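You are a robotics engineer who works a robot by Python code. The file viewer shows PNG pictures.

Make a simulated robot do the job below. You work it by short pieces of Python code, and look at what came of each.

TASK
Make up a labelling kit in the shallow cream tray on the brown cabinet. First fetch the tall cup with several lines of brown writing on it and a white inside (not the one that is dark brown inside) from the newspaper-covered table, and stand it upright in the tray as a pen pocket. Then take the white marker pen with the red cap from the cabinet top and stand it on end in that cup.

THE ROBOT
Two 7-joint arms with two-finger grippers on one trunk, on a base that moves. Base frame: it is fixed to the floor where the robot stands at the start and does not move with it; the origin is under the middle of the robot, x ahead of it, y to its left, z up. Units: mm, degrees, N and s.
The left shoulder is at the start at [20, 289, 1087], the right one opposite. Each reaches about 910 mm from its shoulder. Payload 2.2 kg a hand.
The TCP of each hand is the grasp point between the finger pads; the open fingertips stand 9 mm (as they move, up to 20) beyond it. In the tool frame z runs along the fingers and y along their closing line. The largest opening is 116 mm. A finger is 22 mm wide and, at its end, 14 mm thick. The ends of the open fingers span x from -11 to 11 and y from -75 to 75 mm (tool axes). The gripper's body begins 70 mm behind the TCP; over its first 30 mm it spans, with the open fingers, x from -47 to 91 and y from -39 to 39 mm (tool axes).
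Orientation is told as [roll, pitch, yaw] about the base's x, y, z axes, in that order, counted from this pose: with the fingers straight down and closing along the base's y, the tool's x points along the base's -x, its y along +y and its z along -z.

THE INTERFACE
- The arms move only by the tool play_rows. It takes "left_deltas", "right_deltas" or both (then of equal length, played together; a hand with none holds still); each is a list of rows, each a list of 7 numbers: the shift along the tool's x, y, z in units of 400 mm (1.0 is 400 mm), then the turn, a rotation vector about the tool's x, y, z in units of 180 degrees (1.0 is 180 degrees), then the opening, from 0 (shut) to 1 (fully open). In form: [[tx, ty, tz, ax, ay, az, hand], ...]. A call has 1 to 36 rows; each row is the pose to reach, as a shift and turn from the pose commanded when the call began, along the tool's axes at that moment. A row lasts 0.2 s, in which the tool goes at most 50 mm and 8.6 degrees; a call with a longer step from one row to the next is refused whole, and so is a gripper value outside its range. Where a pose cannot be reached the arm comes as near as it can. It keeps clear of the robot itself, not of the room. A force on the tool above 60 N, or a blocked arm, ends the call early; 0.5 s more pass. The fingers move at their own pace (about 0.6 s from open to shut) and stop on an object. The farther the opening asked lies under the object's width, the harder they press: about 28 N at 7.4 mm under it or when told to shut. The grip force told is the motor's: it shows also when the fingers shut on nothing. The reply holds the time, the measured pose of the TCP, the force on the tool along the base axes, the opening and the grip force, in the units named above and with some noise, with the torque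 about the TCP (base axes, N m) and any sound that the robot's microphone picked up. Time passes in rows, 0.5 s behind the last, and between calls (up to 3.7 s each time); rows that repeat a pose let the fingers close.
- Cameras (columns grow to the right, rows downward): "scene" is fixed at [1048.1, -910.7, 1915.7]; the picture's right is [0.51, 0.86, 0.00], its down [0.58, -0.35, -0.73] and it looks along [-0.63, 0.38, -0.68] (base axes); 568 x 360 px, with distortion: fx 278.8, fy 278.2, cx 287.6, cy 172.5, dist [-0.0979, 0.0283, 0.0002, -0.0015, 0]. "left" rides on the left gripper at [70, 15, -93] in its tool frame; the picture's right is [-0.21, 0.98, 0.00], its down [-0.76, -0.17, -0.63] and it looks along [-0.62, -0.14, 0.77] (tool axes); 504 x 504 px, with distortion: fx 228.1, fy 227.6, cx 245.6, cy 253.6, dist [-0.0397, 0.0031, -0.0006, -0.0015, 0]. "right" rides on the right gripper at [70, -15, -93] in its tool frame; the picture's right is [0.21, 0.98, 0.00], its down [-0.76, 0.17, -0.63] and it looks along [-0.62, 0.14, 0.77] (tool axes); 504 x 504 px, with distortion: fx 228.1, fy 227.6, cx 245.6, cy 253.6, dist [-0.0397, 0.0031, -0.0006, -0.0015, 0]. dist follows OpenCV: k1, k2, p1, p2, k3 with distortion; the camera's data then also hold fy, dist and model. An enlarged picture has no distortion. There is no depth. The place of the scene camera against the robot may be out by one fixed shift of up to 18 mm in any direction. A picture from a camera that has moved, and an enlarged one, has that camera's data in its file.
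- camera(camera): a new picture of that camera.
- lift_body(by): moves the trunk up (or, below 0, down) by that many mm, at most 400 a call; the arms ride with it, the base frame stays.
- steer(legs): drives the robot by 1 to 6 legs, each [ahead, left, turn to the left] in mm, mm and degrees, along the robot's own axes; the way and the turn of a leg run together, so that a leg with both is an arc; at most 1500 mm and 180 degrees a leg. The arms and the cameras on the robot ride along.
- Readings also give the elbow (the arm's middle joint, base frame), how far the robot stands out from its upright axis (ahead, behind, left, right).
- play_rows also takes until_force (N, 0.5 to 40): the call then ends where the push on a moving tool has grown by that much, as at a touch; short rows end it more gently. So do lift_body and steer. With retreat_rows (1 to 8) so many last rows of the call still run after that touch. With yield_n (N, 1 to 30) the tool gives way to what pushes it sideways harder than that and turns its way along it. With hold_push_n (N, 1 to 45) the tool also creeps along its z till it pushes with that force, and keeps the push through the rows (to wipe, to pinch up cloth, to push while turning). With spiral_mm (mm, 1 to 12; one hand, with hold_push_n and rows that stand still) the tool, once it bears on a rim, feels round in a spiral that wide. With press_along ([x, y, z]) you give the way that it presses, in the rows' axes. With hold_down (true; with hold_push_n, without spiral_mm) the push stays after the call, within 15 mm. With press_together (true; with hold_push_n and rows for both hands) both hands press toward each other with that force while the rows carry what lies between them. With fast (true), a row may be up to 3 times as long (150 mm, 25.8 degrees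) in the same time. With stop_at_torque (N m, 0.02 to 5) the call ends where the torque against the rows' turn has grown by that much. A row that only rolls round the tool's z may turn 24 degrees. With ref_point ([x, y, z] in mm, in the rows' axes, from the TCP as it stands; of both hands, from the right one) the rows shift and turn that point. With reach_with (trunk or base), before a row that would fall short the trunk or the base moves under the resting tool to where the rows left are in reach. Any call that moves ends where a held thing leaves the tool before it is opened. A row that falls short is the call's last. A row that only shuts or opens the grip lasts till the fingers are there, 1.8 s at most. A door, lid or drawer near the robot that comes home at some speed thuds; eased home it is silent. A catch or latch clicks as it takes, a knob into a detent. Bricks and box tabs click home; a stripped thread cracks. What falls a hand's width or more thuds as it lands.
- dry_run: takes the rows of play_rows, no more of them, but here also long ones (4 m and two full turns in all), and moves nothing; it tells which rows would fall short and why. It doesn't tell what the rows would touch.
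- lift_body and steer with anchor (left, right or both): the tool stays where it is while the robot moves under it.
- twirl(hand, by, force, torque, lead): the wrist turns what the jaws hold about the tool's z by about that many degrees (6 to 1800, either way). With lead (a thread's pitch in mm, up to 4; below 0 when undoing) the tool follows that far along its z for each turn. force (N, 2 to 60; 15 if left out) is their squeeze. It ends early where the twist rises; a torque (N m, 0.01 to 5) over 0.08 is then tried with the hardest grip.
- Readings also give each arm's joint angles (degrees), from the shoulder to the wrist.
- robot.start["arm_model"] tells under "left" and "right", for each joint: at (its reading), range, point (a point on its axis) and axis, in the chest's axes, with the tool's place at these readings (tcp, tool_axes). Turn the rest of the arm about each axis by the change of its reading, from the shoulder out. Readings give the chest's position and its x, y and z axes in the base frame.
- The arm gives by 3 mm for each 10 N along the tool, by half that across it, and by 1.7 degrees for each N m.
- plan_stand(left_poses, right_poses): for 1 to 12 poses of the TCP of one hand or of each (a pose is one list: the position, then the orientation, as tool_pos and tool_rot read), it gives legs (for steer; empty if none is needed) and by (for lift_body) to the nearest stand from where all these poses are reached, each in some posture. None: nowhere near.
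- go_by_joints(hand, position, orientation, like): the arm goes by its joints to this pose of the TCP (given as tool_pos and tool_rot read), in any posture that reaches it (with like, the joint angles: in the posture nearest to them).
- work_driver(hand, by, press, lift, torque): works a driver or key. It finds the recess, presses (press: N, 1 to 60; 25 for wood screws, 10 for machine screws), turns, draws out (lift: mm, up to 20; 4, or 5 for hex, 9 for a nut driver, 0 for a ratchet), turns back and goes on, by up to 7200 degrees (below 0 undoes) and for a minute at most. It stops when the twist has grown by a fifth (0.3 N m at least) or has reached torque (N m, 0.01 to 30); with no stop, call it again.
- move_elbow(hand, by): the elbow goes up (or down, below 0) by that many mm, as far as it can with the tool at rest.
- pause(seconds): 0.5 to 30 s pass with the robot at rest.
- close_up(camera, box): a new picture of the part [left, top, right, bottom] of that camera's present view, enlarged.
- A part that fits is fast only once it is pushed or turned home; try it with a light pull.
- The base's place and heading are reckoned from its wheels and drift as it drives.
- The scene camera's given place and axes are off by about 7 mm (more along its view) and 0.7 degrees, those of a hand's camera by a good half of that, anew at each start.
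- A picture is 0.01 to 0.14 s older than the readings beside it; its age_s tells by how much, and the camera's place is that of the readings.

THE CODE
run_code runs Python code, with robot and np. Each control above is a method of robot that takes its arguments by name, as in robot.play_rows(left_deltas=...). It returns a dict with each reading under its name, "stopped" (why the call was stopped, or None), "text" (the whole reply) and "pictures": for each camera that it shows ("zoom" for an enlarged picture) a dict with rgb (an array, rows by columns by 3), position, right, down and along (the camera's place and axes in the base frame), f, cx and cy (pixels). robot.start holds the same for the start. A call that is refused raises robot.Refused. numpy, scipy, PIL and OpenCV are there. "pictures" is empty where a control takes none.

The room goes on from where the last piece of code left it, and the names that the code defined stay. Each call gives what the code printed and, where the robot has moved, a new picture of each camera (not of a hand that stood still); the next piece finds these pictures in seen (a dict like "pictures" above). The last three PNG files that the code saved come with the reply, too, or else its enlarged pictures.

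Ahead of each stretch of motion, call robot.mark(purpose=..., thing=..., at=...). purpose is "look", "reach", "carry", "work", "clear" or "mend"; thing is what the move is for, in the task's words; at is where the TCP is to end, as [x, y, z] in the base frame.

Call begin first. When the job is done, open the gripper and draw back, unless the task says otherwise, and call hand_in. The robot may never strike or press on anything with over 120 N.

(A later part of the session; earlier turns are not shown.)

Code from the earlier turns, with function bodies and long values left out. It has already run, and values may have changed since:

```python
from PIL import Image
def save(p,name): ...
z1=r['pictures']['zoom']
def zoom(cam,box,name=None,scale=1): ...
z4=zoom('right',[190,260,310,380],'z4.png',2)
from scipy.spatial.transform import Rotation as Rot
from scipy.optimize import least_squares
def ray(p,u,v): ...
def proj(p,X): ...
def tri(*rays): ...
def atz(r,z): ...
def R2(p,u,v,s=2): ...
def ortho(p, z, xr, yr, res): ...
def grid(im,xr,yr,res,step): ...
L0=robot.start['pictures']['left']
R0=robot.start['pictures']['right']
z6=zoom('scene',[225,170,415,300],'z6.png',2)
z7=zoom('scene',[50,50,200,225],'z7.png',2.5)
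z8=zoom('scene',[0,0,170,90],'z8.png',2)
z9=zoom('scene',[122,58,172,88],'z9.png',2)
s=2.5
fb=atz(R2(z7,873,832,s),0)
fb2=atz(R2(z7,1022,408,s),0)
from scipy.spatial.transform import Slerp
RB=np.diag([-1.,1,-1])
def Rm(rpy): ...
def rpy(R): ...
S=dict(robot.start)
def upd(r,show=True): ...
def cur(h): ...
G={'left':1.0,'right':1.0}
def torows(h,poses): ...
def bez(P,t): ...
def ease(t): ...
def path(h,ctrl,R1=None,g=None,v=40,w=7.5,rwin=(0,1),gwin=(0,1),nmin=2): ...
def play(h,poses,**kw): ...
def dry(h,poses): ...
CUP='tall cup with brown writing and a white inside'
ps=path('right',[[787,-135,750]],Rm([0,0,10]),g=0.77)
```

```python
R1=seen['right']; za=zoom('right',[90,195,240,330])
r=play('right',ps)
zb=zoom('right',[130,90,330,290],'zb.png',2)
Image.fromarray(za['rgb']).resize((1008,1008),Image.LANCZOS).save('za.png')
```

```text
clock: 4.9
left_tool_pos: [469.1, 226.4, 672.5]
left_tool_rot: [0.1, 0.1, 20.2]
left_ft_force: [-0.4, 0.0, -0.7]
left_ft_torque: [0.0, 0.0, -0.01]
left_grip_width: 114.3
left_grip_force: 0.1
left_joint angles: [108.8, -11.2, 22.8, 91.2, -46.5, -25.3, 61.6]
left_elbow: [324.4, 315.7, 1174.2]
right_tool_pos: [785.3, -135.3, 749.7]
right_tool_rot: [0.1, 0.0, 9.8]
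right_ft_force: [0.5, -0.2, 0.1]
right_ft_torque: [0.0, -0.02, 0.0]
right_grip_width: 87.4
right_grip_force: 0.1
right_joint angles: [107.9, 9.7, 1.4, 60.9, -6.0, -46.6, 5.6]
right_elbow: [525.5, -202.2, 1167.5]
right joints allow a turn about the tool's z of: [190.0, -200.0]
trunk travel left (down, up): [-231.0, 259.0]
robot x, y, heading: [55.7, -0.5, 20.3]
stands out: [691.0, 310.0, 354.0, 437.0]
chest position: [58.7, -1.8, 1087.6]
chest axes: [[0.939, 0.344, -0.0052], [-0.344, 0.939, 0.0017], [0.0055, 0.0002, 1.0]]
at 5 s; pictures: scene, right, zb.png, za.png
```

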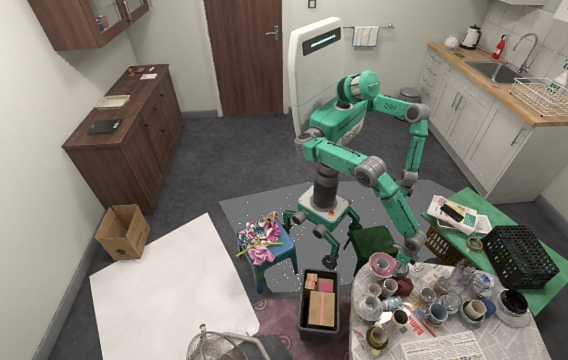

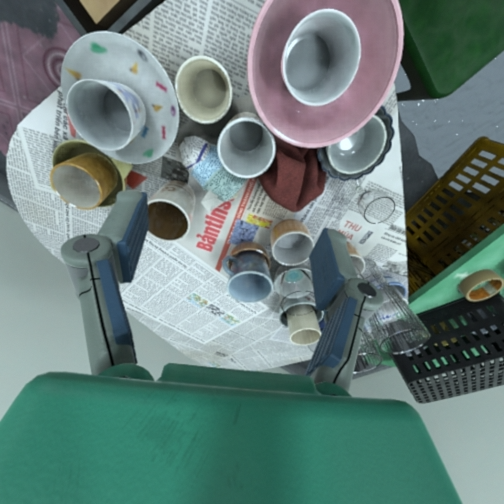

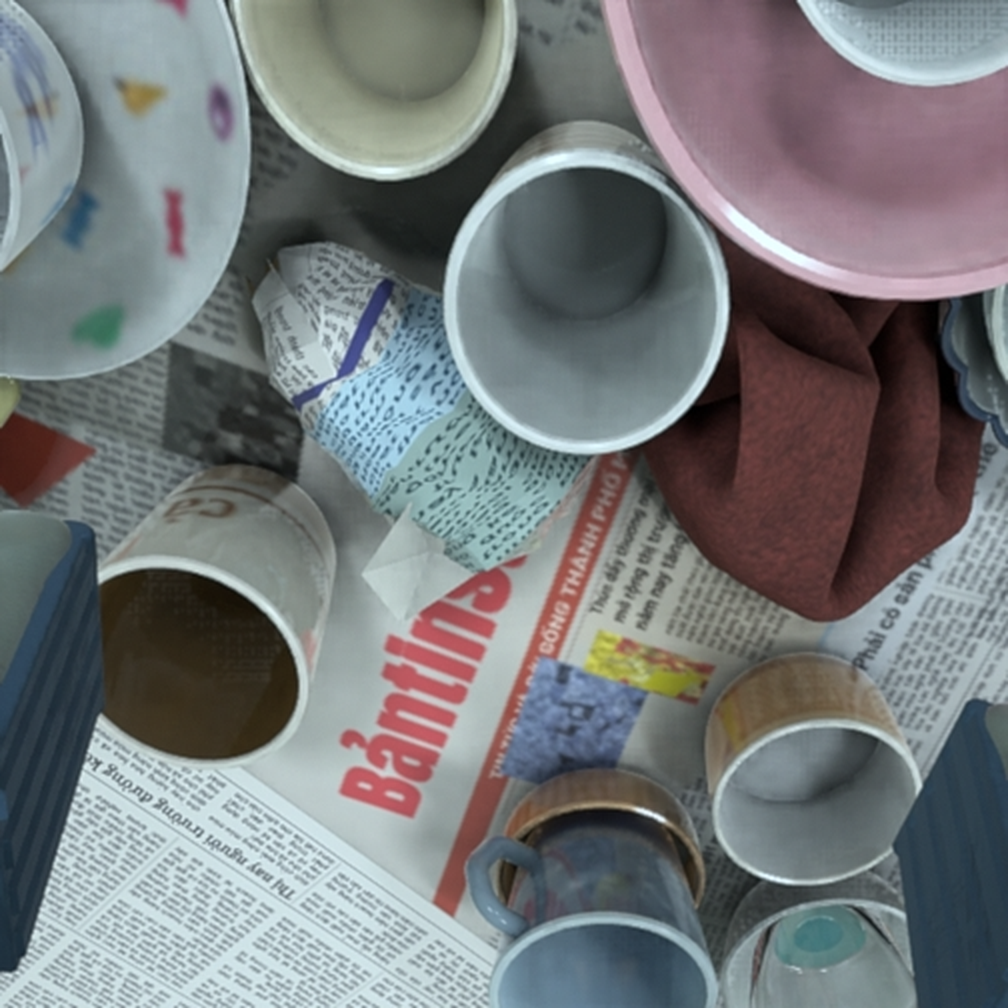

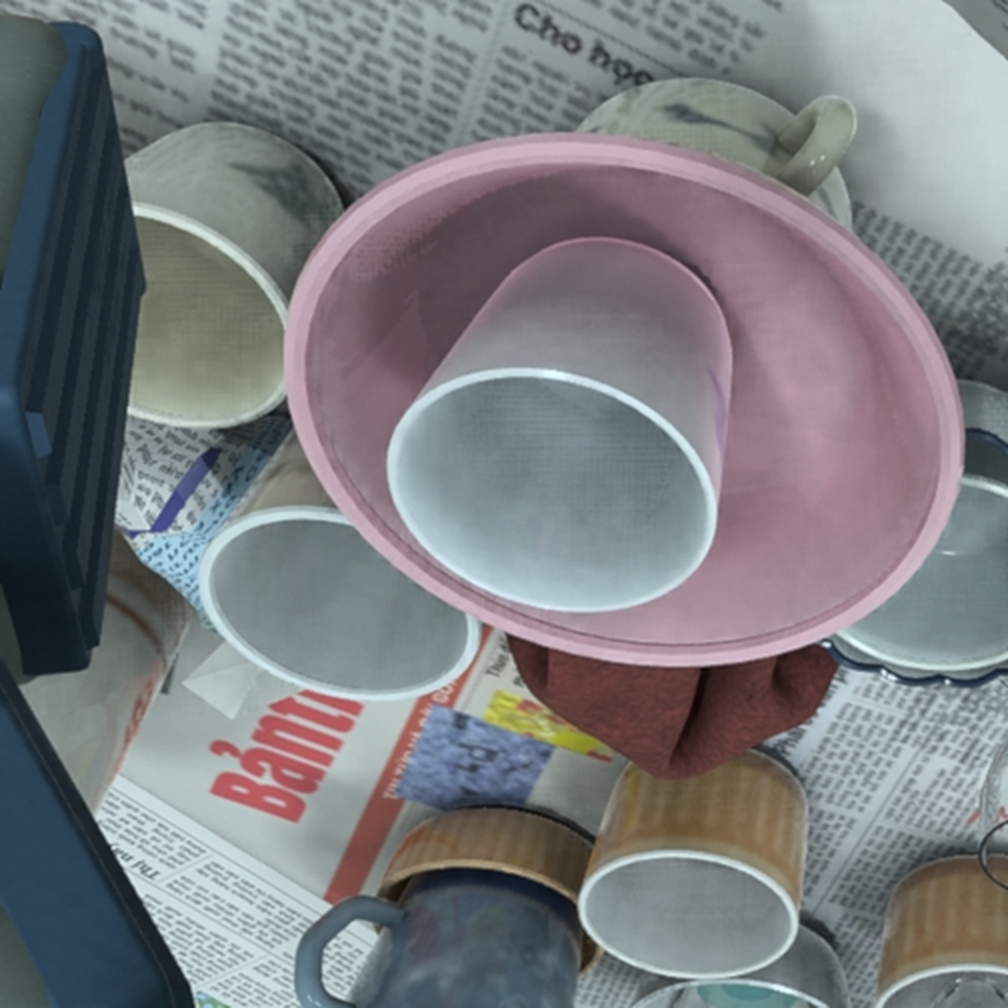

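```python
R2p=seen['right']
zc=zoom('right',[165,0,405,240],'zc.png',2)
def fitcirc(obs,x0):
    rays=[R2(p,u,v,s) for p,s,pts in obs for u,v in pts]
    def f(x):
        return [np.linalg.norm((o+d*(x[2]-o[2])/d[2])[:2]-x[:2])-x[3] for o,d in rays]
    r=least_squares(f,x0); return r.x.round(1),np.abs(r.fun).max().round(1)
tb=[(444,300),(729,305),(588,152),(590,454),(484,408),(690,406),(486,194)]
ta=[(200,580),(300,505),(380,699),(480,625),(260,667)]
t4=[(422,645),(549,716),(677,650),(530,574)]
print(fitcirc([(zb,2,tb),(za,2,ta)],[787,-135,550,35]))
print(fitcirc([(zb,2,tb),(z4,2,t4)],[787,-135,550,35]))
print('B letter',tri(R2(zb,342,795),R2(za,211,773),R2(z4,348,747)))
print('blue strip end',tri(R2(zb,386,283),R2(za,213,452)))
```

```text
(array([ 790.6, -132.3,  554. ,   34.7]), np.float64(1.6))
(array([ 792.3, -132.6,  549.9,   35.2]), np.float64(3.0))
B letter (array([1041.8, -149.4,  449.5]), [4.2, 3.9, 3.1])
blue strip end (array([ 818.9, -182.9,  494.2]), [0.6, 0.6])
at 5 s; pictures: zc.png
```

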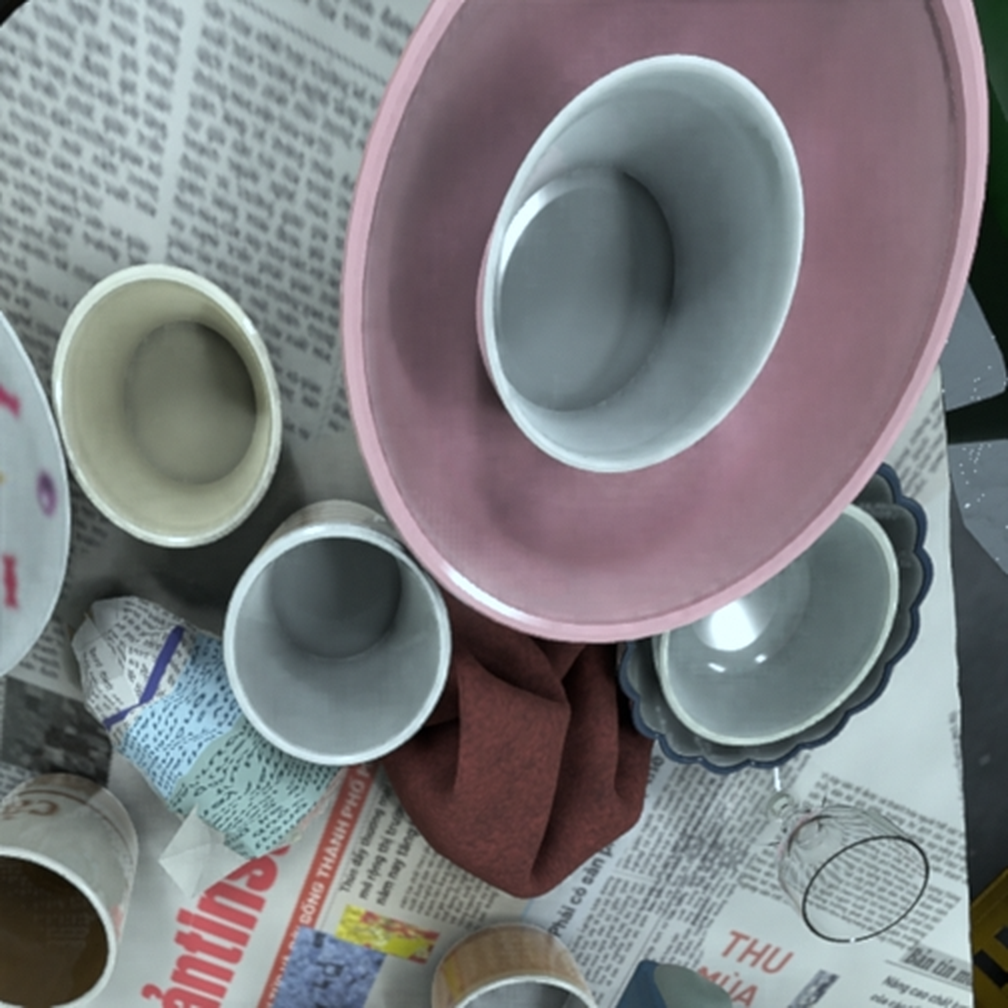

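```python
bowl_c=[(342,330),(580,642),(430,575),(380,495),(985,150),(900,440),(430,5),(750,580)]
bowl_a=[(284,360),(560,132),(964,440),(680,666),(480,617),(860,235),(360,196)]
print('bowl',fitcirc([(zc,2,bowl_c),(za,2,bowl_a)],[684,-96,555,75]))
in_c=[(485,300),(610,472),(803,220),(685,54),(545,138),(740,388)]
in_a=[(388,465),(520,368),(717,515),(585,612)]
print('inner cup',fitcirc([(zc,2,in_c),(za,2,in_a)],[684,-96,590,33]))
cr_c=[(52,385),(155,264),(281,425),(182,547)]
cr_a=[(130,203),(210,428),(130,410),(250,262)]
print('cream',fitcirc([(zc,2,cr_c),(za,2,cr_a)],[751,-206,517,31]))
r=upd(robot.lift_body(by=-130))
zd=zoom('right',[60,0,440,380],'zd.png',2)
```

```text
bowl (array([687.5, -93.6, 564.9,  74.4]), np.float64(2.1))
inner cup (array([ 688.6, -104.2,  591.6,   33.1]), np.float64(1.4))
cream (array([ 757.1, -200.1,  517.8,   33.6]), np.float64(1.1))
clock: 7.1
left_tool_pos: [468.9, 226.2, 542.9]
left_tool_rot: [0.1, 0.0, 20.2]
left_ft_force: [0.1, -0.3, 0.2]
left_ft_torque: [-0.03, 0.05, -0.04]
left_grip_width: 114.3
left_grip_force: 0.1
left_joint angles: [108.6, -11.1, 22.8, 90.9, -46.7, -25.4, 61.7]
left_elbow: [326.8, 316.6, 1045.6]
right_tool_pos: [785.3, -136.9, 620.8]
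right_tool_rot: [0.1, 0.0, 9.9]
right_ft_force: [0.6, 0.2, -0.4]
right_ft_torque: [0.05, -0.03, 0.01]
right_grip_width: 87.4
right_grip_force: 0.0
right_joint angles: [107.7, 9.8, 1.7, 60.7, -6.4, -46.7, 5.8]
right_elbow: [524.3, -200.6, 1038.1]
trunk travel left (down, up): [-101.0, 389.0]
robot x, y, heading: [55.7, -0.5, 20.3]
stands out: [691.0, 310.0, 354.0, 437.0]
chest position: [58.5, -2.3, 959.7]
chest axes: [[0.939, 0.3439, -0.0052], [-0.3439, 0.939, 0.0017], [0.0055, 0.0002, 1.0]]
at 7 s; pictures: scene, right, left, zd.png
```

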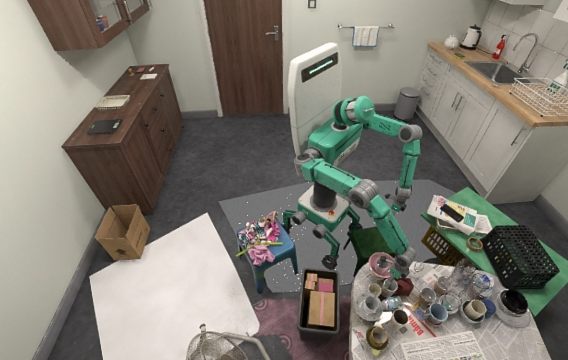

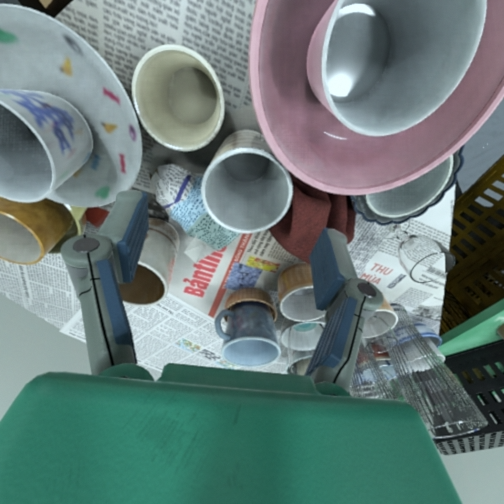

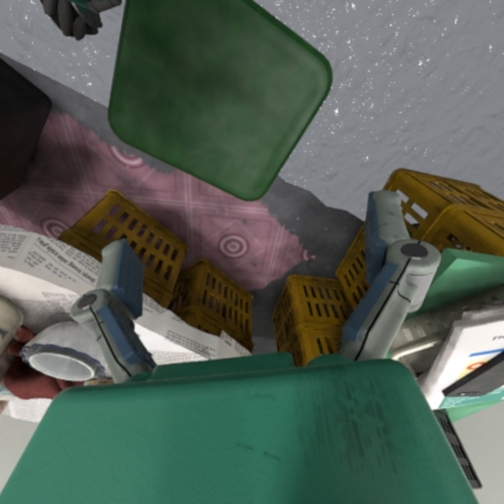

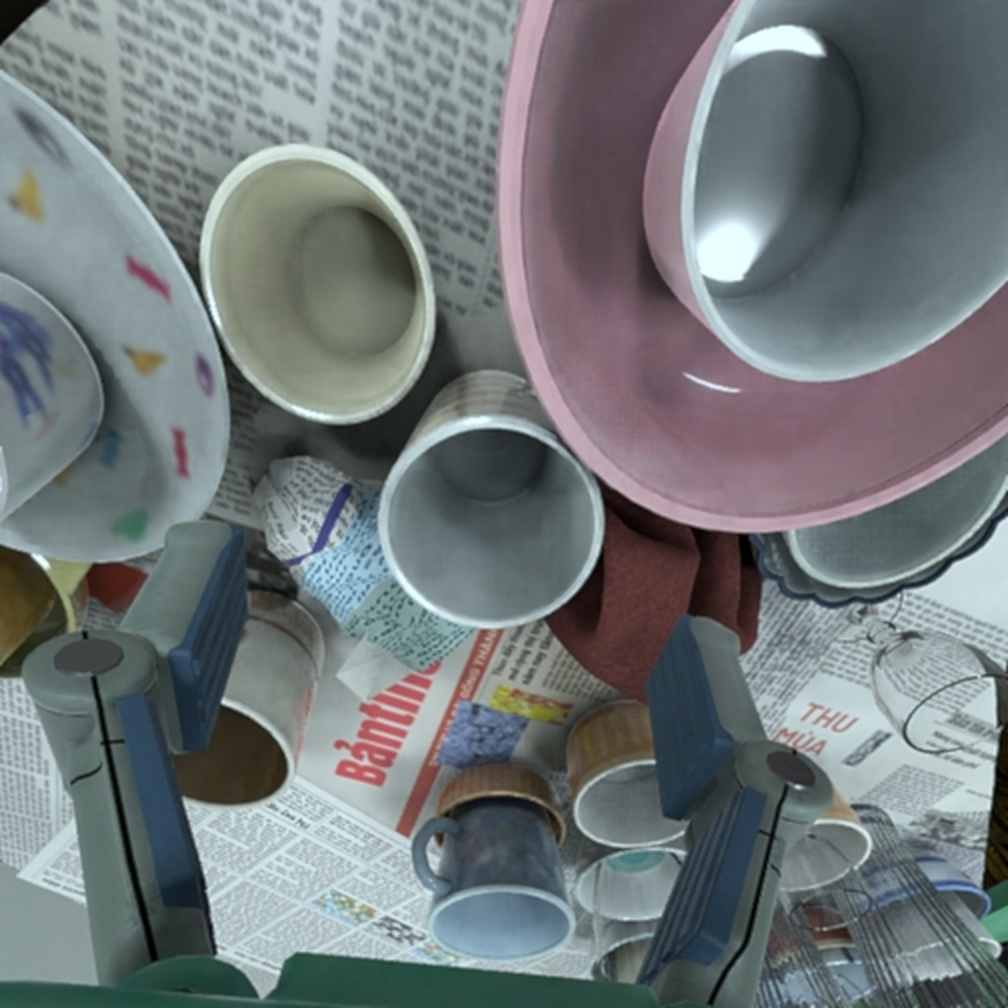

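```python
td=[(378,515),(606,520),(492,415),(492,629),(412,596),(572,597),(412,443)]
print('cup',fitcirc([(zd,2,td),(zb,2,tb),(za,2,ta)],[787,-135,550,35]), fitcirc([(zd,2,td),(zb,2,tb)],[787,-135,550,35]))
bowl_d=[(497,200),(522,5),(530,380),(600,475),(750,533),(900,500),(1000,440)]
print('bowl',fitcirc([(zd,2,bowl_d),(zc,2,bowl_c),(za,2,bowl_a)],[684,-96,555,75]))
in_d=[(681,220),(830,381),(735,3),(1000,285),(720,335)]
print('inner',fitcirc([(zd,2,in_d),(zc,2,in_c),(za,2,in_a)],[684,-96,590,33]))
cr_d=[(200,260),(295,144),(436,310),(340,424)]
print('cream',fitcirc([(zd,2,cr_d),(zc,2,cr_c),(za,2,cr_a)],[751,-206,517,31]))
# finger corners in tool frame (assume x=+-11)
p,R=cur('right')
def tool_pt(pic,u,v,x,s=2):
    o,d=R2(pic,u,v,s); o=R.T@(o-p); d=R.T@d
    return (o+d*(x-o[0])/d[0]).round(1)
def tool_pty(pic,u,v,y,s=2):
    o,d=R2(pic,u,v,s); o=R.T@(o-p); d=R.T@d
    return (o+d*(y-o[1])/d[1]).round(1)
for q in [(241,528),(175,525),(190,655),(25,670),(88,657),(683,616),(735,632),(712,745),(832,790),(790,768)]: print(q,tool_pt(zd,*q,11))
for q,y in [((243,530),-43.7),((247,620),-43.7),((205,748),-43.7),((681,618),43.7),((645,685),43.7),((662,815),43.7)]: print(q,tool_pty(zd,*q,y))
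xr=(680,900);yr=(-260,-20)
Image.fromarray(grid(ortho(zd,553,xr,yr,.25),xr,yr,.25,20)).save('o1.png')
```

```text
cup (array([ 789.4, -132.6,  554.6,   34.5]), np.float64(1.8)) (array([ 792.6, -130.8,  544.4,   36.1]), np.float64(1.2))
bowl (array([687.1, -93.8, 565.1,  74.1]), np.float64(1.9))
inner (array([ 688.3, -104.6,  591.5,   32.9]), np.float64(1.8))
cream (array([ 756.2, -200. ,  518.7,   33.5]), np.float64(1.3))
(241, 528) [ 11.  -52.2  13.5]
(175, 525) [ 11.  -63.3   9.6]
(190, 655) [ 11.  -45.9 -27.6]
(25, 670) [ 11.  -63.4 -35.9]
(88, 657) [ 11.  -57.9 -31.5]
(683, 616) [11.  43.9 12.7]
(735, 632) [11.  55.6 10.1]
(712, 745) [ 11.   37.1 -28.7]
(832, 790) [ 11.   56.1 -34.8]
(790, 768) [ 11.   50.2 -31.2]
(243, 530) [ 23.  -43.7  -9.3]
(247, 620) [  6.  -43.7 -10. ]
(205, 748) [ -4.2 -43.7 -31.7]
(681, 618) [10.3 43.7 12.9]
(645, 685) [-10.3  43.7  13.4]
(662, 815) [-19.2  43.7 -19.4]
at 7 s; pictures: o1.png
```

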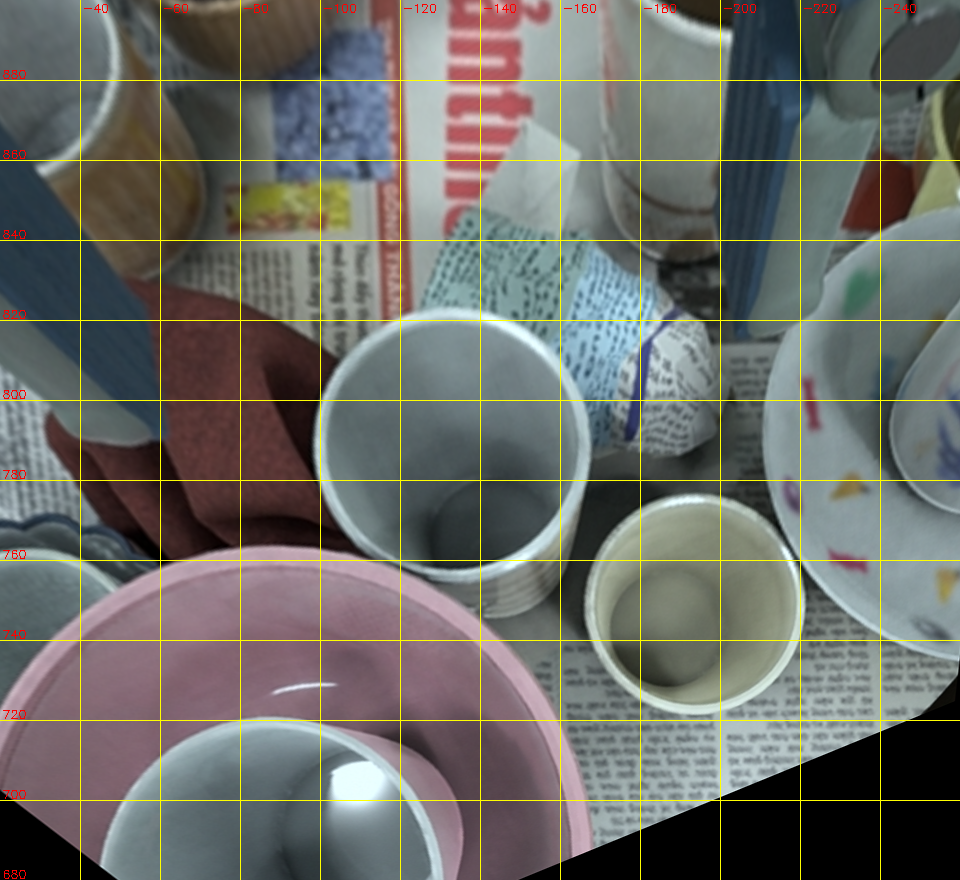

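```python
R3=seen['right']
fa=zoom('right',[55,180,165,290],'fa.png',2)
fb_=zoom('right',[290,215,400,325],'fb.png',2)
zs=zoom('scene',[370,225,450,305],'zs.png',2)
```

```text
at 7 s; pictures: fa.png, fb.png, zs.png
```

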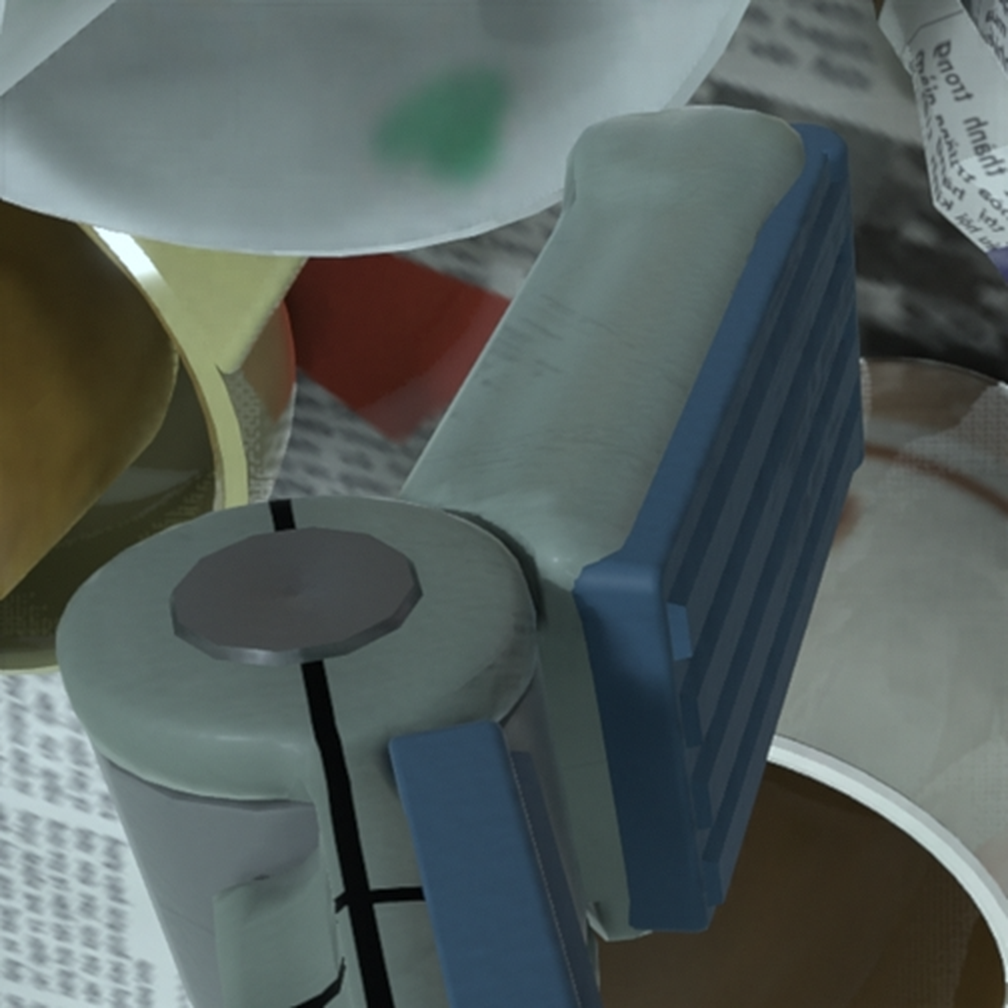

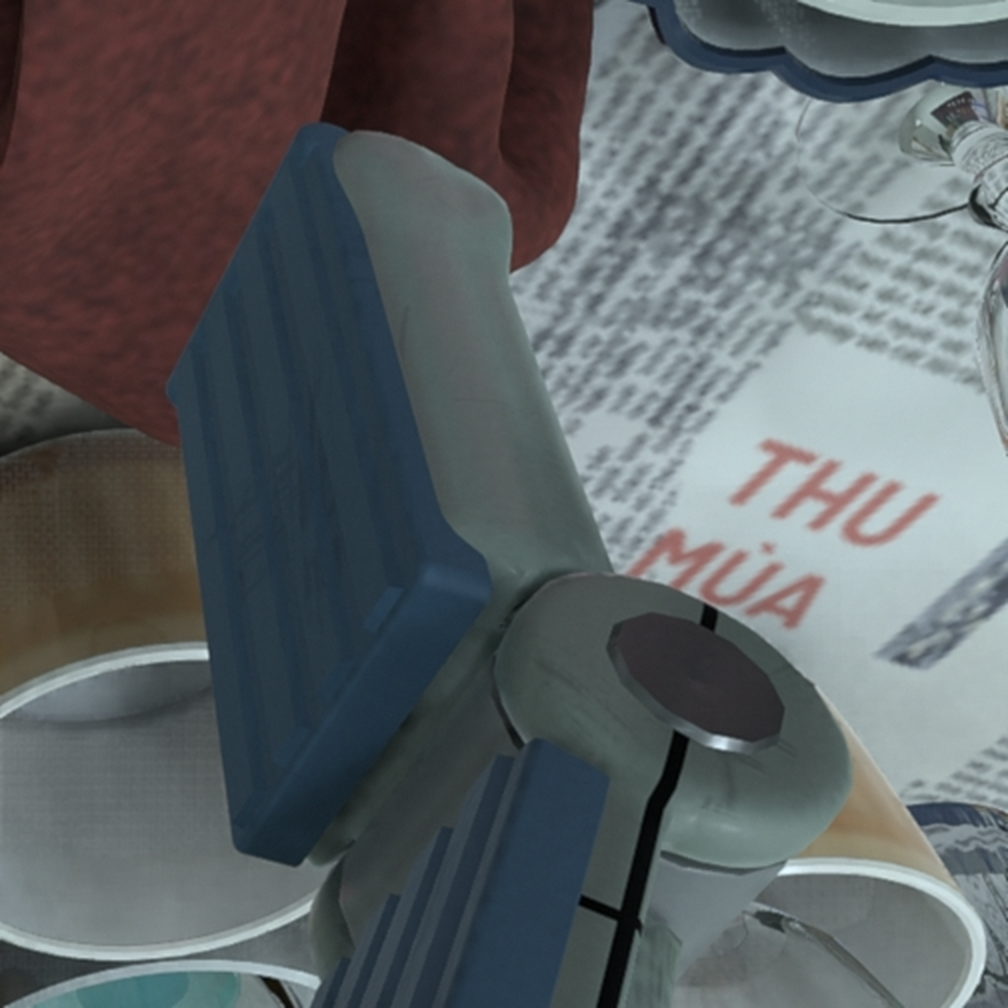

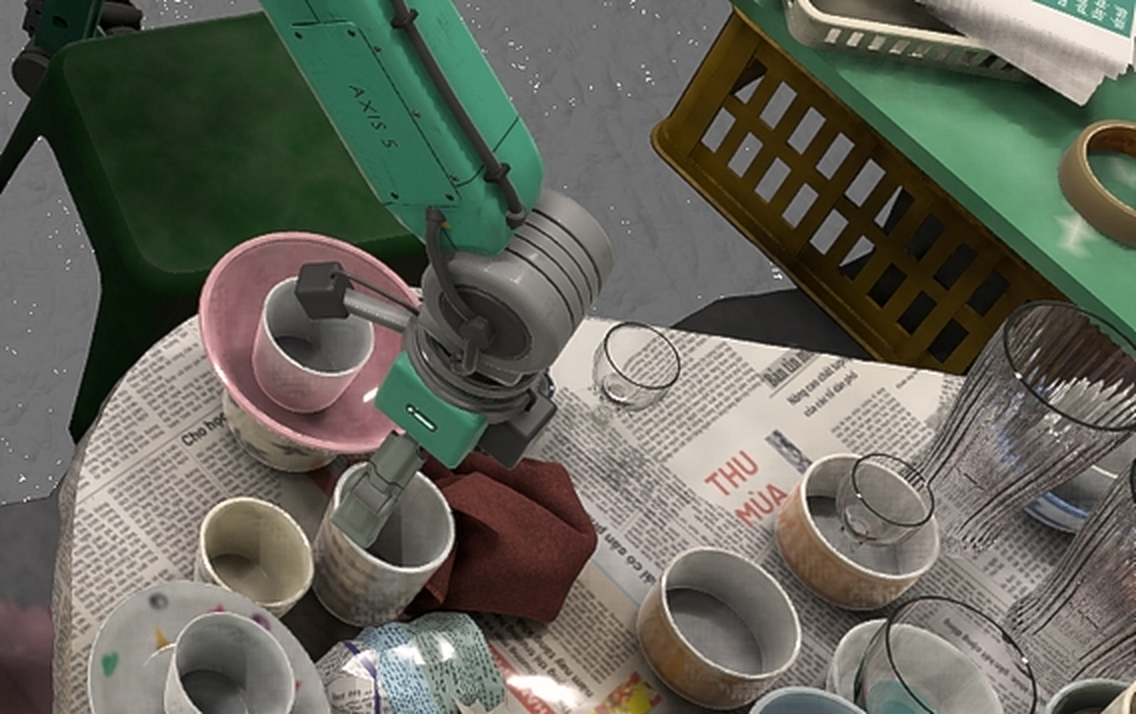

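```python
p,R=cur('right')
def tray_(pic,u,v,s=2):
    o,d=R2(pic,u,v,s); return R.T@(o-p),R.T@d
obs=[(fa,846,135,1,-1,0),(fa,864,462,-1,-1,0),(fa,662,572,1,-1,1),(fa,708,930,-1,-1,1),(fb_,303,125,1,1,0),(fb_,165,392,-1,1,0),(fb_,422,568,1,1,1),(fb_,235,850,-1,1,1)]
print(tray_(fa,0,0)[0])
def f(x):
    dp=x[:3];Rr=Rot.from_rotvec(np.radians(x[3:6])).as_matrix();zt,zb_,hw,hy=x[6:10];px,py,pz=x[10:13]
    res=[]
    for pic,u,v,sx,sy,k in obs:
        o,d=tray_(pic,u,v); res+=list(np.cross(np.array([sx*hw,sy*hy,(zt,zb_)[k]])-o-dp,Rr@d)/0.25)
    for pic,u,v,sy in [(fa,296,590,-1),(fb_,698,678,1)]:
        o,d=tray_(pic,u,v); res+=list(np.cross(np.array([px,sy*py,pz])-o-dp,Rr@d)/0.15)
    res+=list(dp/2.5)+list(x[3:6]/0.3)+[(hw-11)/0.5,(hy-44)/0.7]
    return res
sol=least_squares(f,[0,0,0,0,0,0,14,-24,11,43.7,13,54,-31]); print(sol.x.round(2),np.abs(sol.fun).max())
```

```text
[ 68.89166001 -13.59668806 -93.82387359]
[ -3.45   3.64  -0.    -0.42  -2.44  -0.43  -2.63 -34.66  10.28  40.57
  11.59  48.35 -40.45] 8.143496868908526
at 7 s; pictures: none, as the robot has not moved
```

```python
def f(x):
    dp=x[:3];Rr=Rot.from_rotvec(np.radians(x[3:6])).as_matrix();zt,zb_,hw,hy=x[6:10];px,py,pz=x[10:13];hy2,hw2=x[13:15]
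    res=[]
    for pic,u,v,sx,sy,k in obs:
        o,d=tray_(pic,u,v); res+=list(np.cross(np.array([sx*(hw,hw2)[k],sy*(hy,hy2)[k],(zt,zb_)[k]])-o-dp,Rr@d)/0.25)
    for pic,u,v,sy in [(fa,296,590,-1),(fb_,698,678,1)]:
        o,d=tray_(pic,u,v); res+=list(np.cross(np.array([px,sy*py,pz])-o-dp,Rr@d)/0.15)
    res+=list(dp/2.5)+list(x[3:6]/sr)+[(hw-11)/0.5,(hw2-11)/0.5,((hy+hy2)/2-44)/0.7]
    return res
for sr in (0.3,3):
    sol=least_squares(f,[0,0,0,0,0,0,14,-24,11,43.7,13,54,-31,43.7,11]); print(sol.x.round(2),np.abs(sol.fun).max(),sol.cost)
for pic in (R3,fa,fb_,zd):
    print(R.T@(pic['position']-p),R.T@pic['right'],R.T@pic['down'],R.T@pic['along'])
```

```text
[-1.080e+00  3.640e+00 -0.000e+00 -1.000e-01  4.000e-02 -1.900e-01
  1.132e+01 -2.774e+01  1.106e+01  4.687e+01  1.208e+01  5.224e+01
 -3.358e+01  4.162e+01  1.081e+01] 1.4550880558473827 1.8935169807158256
[ -1.22   3.19   0.    -0.24   0.12  -0.33  11.43 -27.68  11.05  46.91
  11.83  52.47 -33.28  41.63  10.8 ] 1.2772686977473229 1.4052681185212592
[ 68.89166001 -13.59668806 -93.82387359] [2.14039030e-01 9.76846206e-01 4.04918009e-04] [-0.75600439  0.16598137 -0.63321127] [-0.61857608  0.13513032  0.77403703]
[ 68.89166001 -13.59668806 -93.82387359] [2.14039030e-01 9.76846206e-01 4.04918009e-04] [-0.75600439  0.16598137 -0.63321127] [-0.61857608  0.13513032  0.77403703]
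[ 68.89166001 -13.59668806 -93.82387359] [2.14039030e-01 9.76846206e-01 4.04918009e-04] [-0.75600439  0.16598137 -0.63321127] [-0.61857608  0.13513032  0.77403703]
[ 68.89166001 -13.59668806 -93.82387359] [2.14039030e-01 9.76846206e-01 4.04918009e-04] [-0.75600439  0.16598137 -0.63321127] [-0.61857608  0.13513032  0.77403703]
at 7 s; pictures: none, as the robot has not moved
```

```python
DP=np.array([-1.1,3.6,0])
def fix(pic):
    q=dict(pic); q['position']=np.array(pic['position'])+cur('right')[1]@DP; return q
ps=path('right',[[789,-129,595],[789,-129,580],[789.5,-129,539]],Rm([0,0,5]),v=22,rwin=(0,.5))
r=play('right',ps)
ze=fix(zoom('right',[40,80,440,480],'ze.png',2))
zs=zoom('scene',[360,250,420,310],'zs.png',2)
```

```text
clock: 8.7
left_tool_pos: [468.8, 226.0, 542.4]
left_tool_rot: [0.1, 0.0, 20.2]
left_ft_force: [0.6, 0.2, 0.2]
left_ft_torque: [-0.01, 0.01, 0.02]
left_grip_width: 114.3
left_grip_force: 0.1
left_joint angles: [108.6, -11.2, 22.8, 90.9, -46.7, -25.4, 61.7]
left_elbow: [326.0, 314.2, 1048.4]
right_tool_pos: [789.7, -127.0, 535.9]
right_tool_rot: [-0.1, 0.1, 5.2]
right_ft_force: [-1.6, -0.2, 0.4]
right_ft_torque: [0.01, -0.02, -0.01]
right_grip_width: 87.4
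right_grip_force: 0.1
right_joint angles: [94.5, 8.4, 2.2, 48.1, -4.1, -46.3, 9.5]
right_elbow: [529.9, -190.8, 954.7]
right joints allow a turn about the tool's z of: [180.0, -200.0]
trunk travel left (down, up): [-101.0, 389.0]
robot x, y, heading: [55.7, -0.5, 20.3]
stands out: [698.0, 310.0, 354.0, 430.0]
chest position: [58.5, -2.2, 959.6]
chest axes: [[0.939, 0.344, -0.0053], [-0.3439, 0.939, 0.0017], [0.0056, 0.0002, 1.0]]
at 9 s; pictures: scene, right, ze.png, zs.png
```

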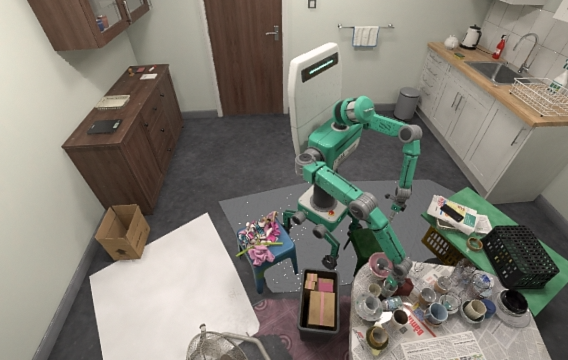

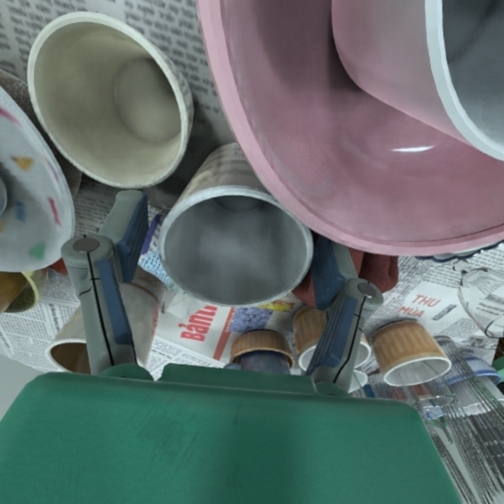

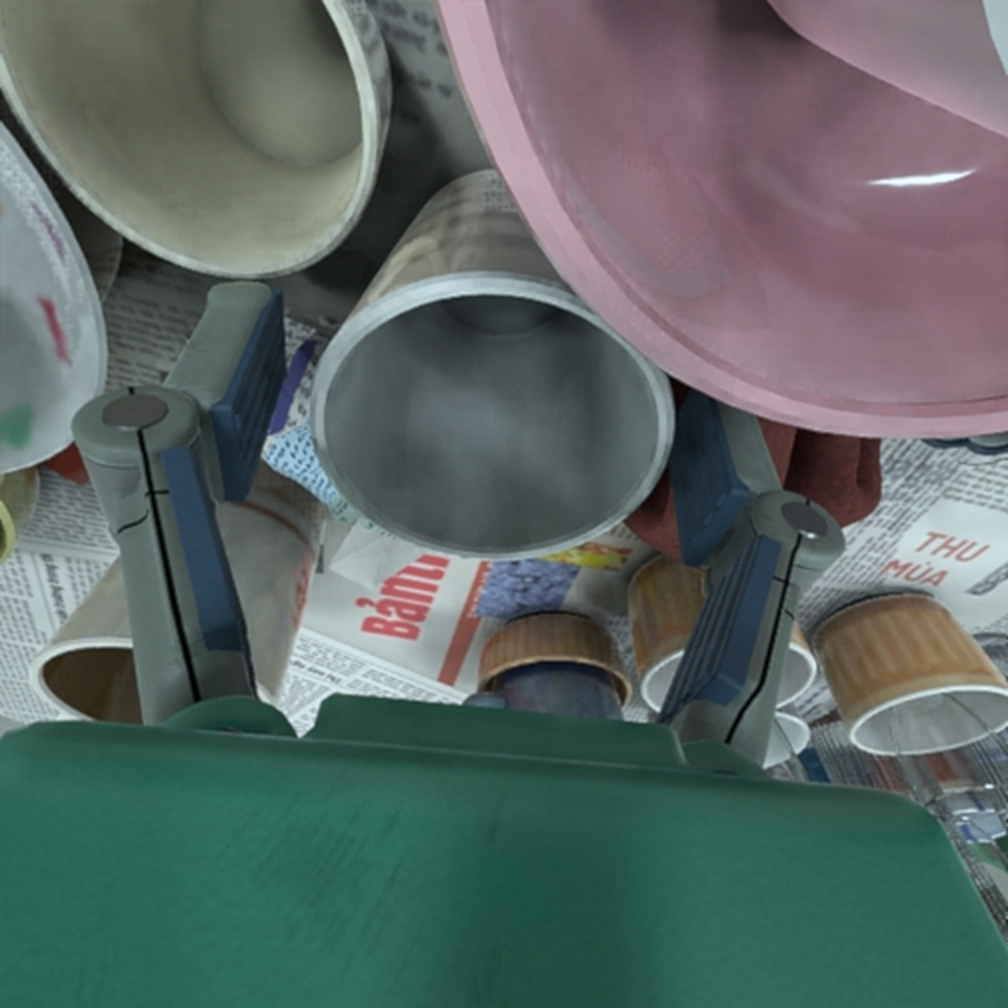

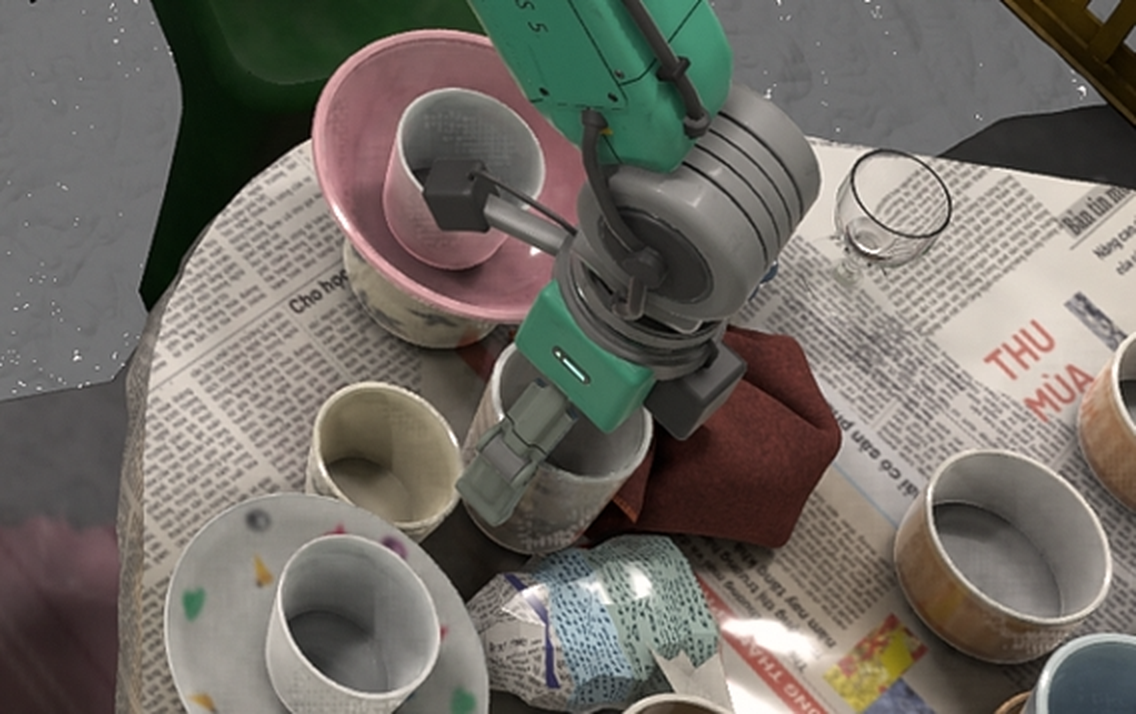

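```python
te=[(311,415),(676,420),(490,270),(495,559),(365,517),(622,520),(365,308)]
p,R=cur('right')
for rad in (34.0,34.5,35):
    rays=[R2(ze,u,v) for u,v in te]
    s_=least_squares(lambda x:[np.linalg.norm((o+d*(x[2]-o[2])/d[2])[:2]-x[:2])-rad for o,d in rays],[789,-129,553])
    print(rad,s_.x.round(1),np.abs(s_.fun).max().round(2),(R.T@(s_.x-p)).round(1))
be=[(436,5),(492,170),(575,292),(675,378),(800,428),(900,439),(1000,432)]
rays=[R2(ze,u,v) for u,v in be]
for z in (560,565):
    s_=least_squares(lambda x:[np.linalg.norm((o+d*(z-o[2])/d[2])[:2]-x[:2])-74.2 for o,d in rays],[689,-90]); print(z,s_.x,np.abs(s_.fun).max())
```

```text
34.0 [ 788.  -128.7  554.3] 0.48 [  1.9  -1.6 -18.4]
34.5 [ 788.9 -128.5  553.2] 0.49 [  0.9  -1.4 -17.3]
35 [ 789.9 -128.3  552. ] 0.5 [ -0.   -1.3 -16.1]
560 [690.00338736 -87.59078404] 0.7697412148587119
565 [686.63246698 -90.14102243] 0.42208189467361024
at 9 s; pictures: none, as the robot has not moved
```

```python
rows=[[0,-1.5/400,0,0,0,0,g] for g in (0.70,0.64,0.58,0.52,0.46,0.46)]
r=upd(robot.play_rows(right_deltas=rows)); G['right']=0.46
zf=fix(zoom('right',[40,80,440,480],'zf.png',2))
```

```text
clock: 10.8
left_tool_pos: [468.2, 225.8, 542.9]
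left_tool_rot: [0.1, 0.0, 20.2]
left_ft_force: [0.2, 0.0, -0.5]
left_mean force: [-0.1, -0.06, 0.11]
left_ft_torque: [0.01, -0.04, 0.0]
left_grip_width: 114.3
left_grip_force: 0.0
left_joint angles: [108.6, -11.2, 22.8, 90.9, -46.7, -25.4, 61.7]
left_elbow: [326.0, 314.2, 1048.4]
right_tool_pos: [789.7, -129.5, 537.6]
right_tool_rot: [-0.1, -0.2, 5.2]
right_ft_force: [-0.1, 1.2, 2.5]
right_mean force: [-0.38, 0.62, 1.55]
right_ft_torque: [0.07, -0.07, -0.05]
right_grip_width: 66.2
right_grip_force: 26.4
right_joint angles: [94.8, 8.5, 2.0, 48.5, -4.2, -45.9, 9.4]
right_elbow: [529.0, -191.3, 958.2]
right joints allow a turn about the tool's z of: [180.0, -200.0]
trunk travel left (down, up): [-101.0, 389.0]
robot x, y, heading: [55.7, -0.5, 20.3]
stands out: [698.0, 310.0, 355.0, 426.0]
chest position: [58.2, -2.1, 959.6]
chest axes: [[0.939, 0.344, -0.005], [-0.344, 0.939, 0.0014], [0.0052, 0.0004, 1.0]]
at 11 s; pictures: scene, right, zf.png
```

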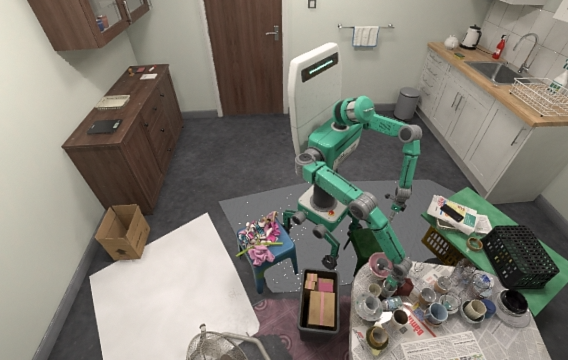

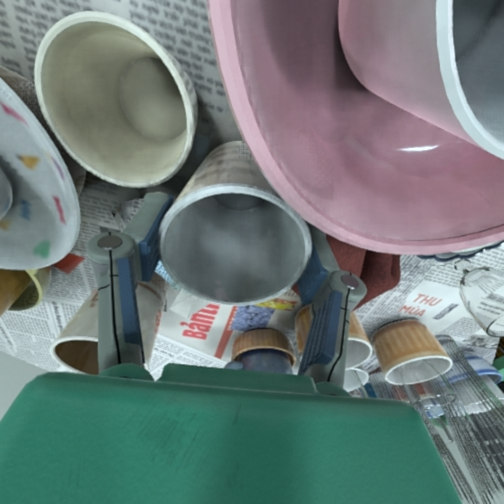

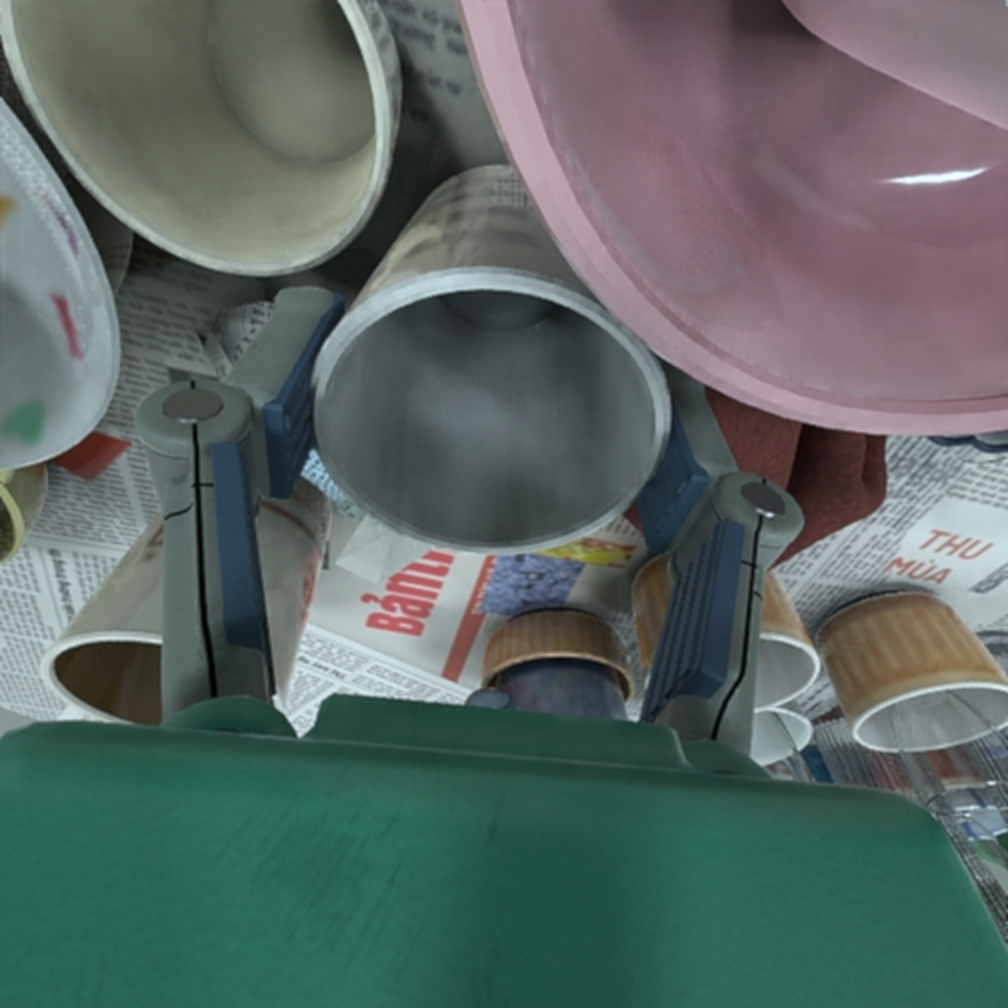

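```python
from scipy.interpolate import CubicSpline, PchipInterpolator
def W(x,y,z):
    bx,by,h=S['robot x, y, heading']; h=np.radians(h)
    return np.array([bx+x*np.cos(h)-y*np.sin(h),by+x*np.sin(h)+y*np.cos(h),z])
def toRob(P):
    bx,by,h=S['robot x, y, heading']; h=np.radians(h); x,y=P[0]-bx,P[1]-by
    return np.array([x*np.cos(h)+y*np.sin(h),-x*np.sin(h)+y*np.cos(h),P[2]]).round(1)
p,R=cur('right'); away=np.array([0.92,-0.39,0])
pts=[p+away*a+[0,0,z] for a,z in [(1.5,2),(3.5,6),(5,13),(7,25),(9,43),(12,67),(15,96),(17,127),(15,158)]]
end=W(450,-220,745)
P0=pts[-1]; ctrl=[P0,P0+[-6,2,48],P0+[-40,12,52],end]
ts=np.linspace(0,1,300); cv=np.array([bez(ctrl,t) for t in ts]); sl=np.r_[0,np.cumsum(np.linalg.norm(np.diff(cv,axis=0),axis=1))]
st=np.array([31,32,34,36,36,34,30,24,16,7.]); st=np.cumsum(st)/st.sum()*sl[-1]
pts+=[np.array([np.interp(s,sl,cv[:,k]) for k in range(3)]) for s in st]
n=len(pts)
Rend=Rm([0,0,20.3]); sler=Slerp([0,1],Rot.from_matrix([R,Rend]))
psR=[(q,sler(ease(np.clip((i-8)/(n-9),0,1))).as_matrix(),0.46) for i,q in enumerate(pts)]
pl,Rl=cur('left'); le=W(215,280,490)
psL=[(pl+(le-pl)*ease(np.clip((i-5)/(n-6),0,1)),Rl,1.0) for i in range(n)]
print(np.array(pts).round())
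print(robot.dry_run(right_deltas=torows('right',psR),left_deltas=torows('left',psL))['text'])
# wall cupboard
O=np.array([-828,-1133.]);A=np.array([-0.899,0.438]);N=np.array([-0.438,-0.899])
o,d=R2(z8,376,394); t=(440-(o[:2]-O)@N)/(d[:2]@N); X=o+t*d; print('cupboard back-bottom',X,(X[:2]-O)@A)
for q in [(688,383),(990,147)]:
    Y=atz(R2(z8,*q),X[2]); print((Y[:2]-O)@A,(Y[:2]-O)@N)
```

```text
[[ 791. -130.  540.]
 [ 793. -131.  544.]
 [ 794. -131.  551.]
 [ 796. -132.  563.]
 [ 798. -133.  581.]
 [ 801. -134.  605.]
 [ 804. -135.  634.]
 [ 805. -136.  665.]
 [ 804. -135.  696.]
 [ 791. -132.  724.]
 [ 764. -122.  737.]
 [ 731. -111.  743.]
 [ 696. -100.  745.]
 [ 661.  -88.  745.]
 [ 628.  -76.  746.]
 [ 599.  -66.  745.]
 [ 576.  -58.  745.]
 [ 561.  -53.  745.]
 [ 554.  -51.  745.]]
every row is in reach
cupboard back-bottom [-1433.24892194 -1327.55058086  1298.62832287] 458.90562641275557
467.80770000000007 111.78539999999991
1631.507 116.76600000000003
at 11 s; pictures: scene
```

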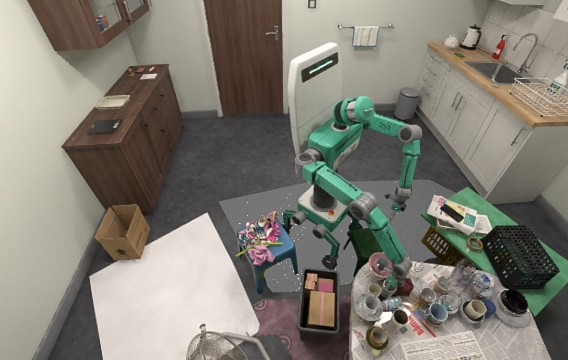

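```python
robot.mark(purpose='carry',thing=CUP,at=[-1445,-1085,890])
r=upd(robot.play_rows(right_deltas=torows('right',psR),left_deltas=torows('left',psL)))
zg=fix(zoom('right',[40,80,440,480],'zg.png',2))
z1b=zoom('scene',[340,230,540,360])
Image.fromarray(np.vstack([z1['rgb'],z1b['rgb']])).resize((1136,1428),Image.LANCZOS).save('cmp.png')
```

```text
clock: 15.5
left_tool_pos: [160.5, 338.3, 488.2]
left_tool_rot: [0.0, 0.0, 20.1]
left_ft_force: [0.5, -0.2, 0.6]
left_ft_torque: [0.01, 0.0, 0.0]
left_grip_width: 114.3
left_grip_force: 0.1
left_joint angles: [99.5, -9.4, -3.8, 135.1, -8.9, 36.2, 15.9]
left_elbow: [333.5, 345.3, 989.9]
right_tool_pos: [553.7, -48.3, 745.1]
right_tool_rot: [-0.1, 0.0, 20.2]
right_ft_force: [-0.2, 0.4, -1.8]
right_ft_torque: [0.02, 0.01, 0.02]
right_grip_width: 66.2
right_grip_force: 26.9
right_joint angles: [143.3, -4.0, 9.1, 113.3, -4.7, -29.7, 13.8]
right_elbow: [385.6, -156.6, 1230.1]
left joints allow a turn about the tool's z of: [210.0, -260.0]
right joints allow a turn about the tool's z of: [70.0, -240.0]
trunk travel left (down, up): [-101.0, 389.0]
robot x, y, heading: [55.7, -0.5, 20.3]
stands out: [509.0, 311.0, 359.0, 350.0]
chest position: [57.2, -1.1, 958.9]
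chest axes: [[0.939, 0.3439, -0.004], [-0.344, 0.939, -0.0002], [0.0037, 0.0016, 1.0]]
at 16 s; pictures: scene, right, left, zg.png, cmp.png
```

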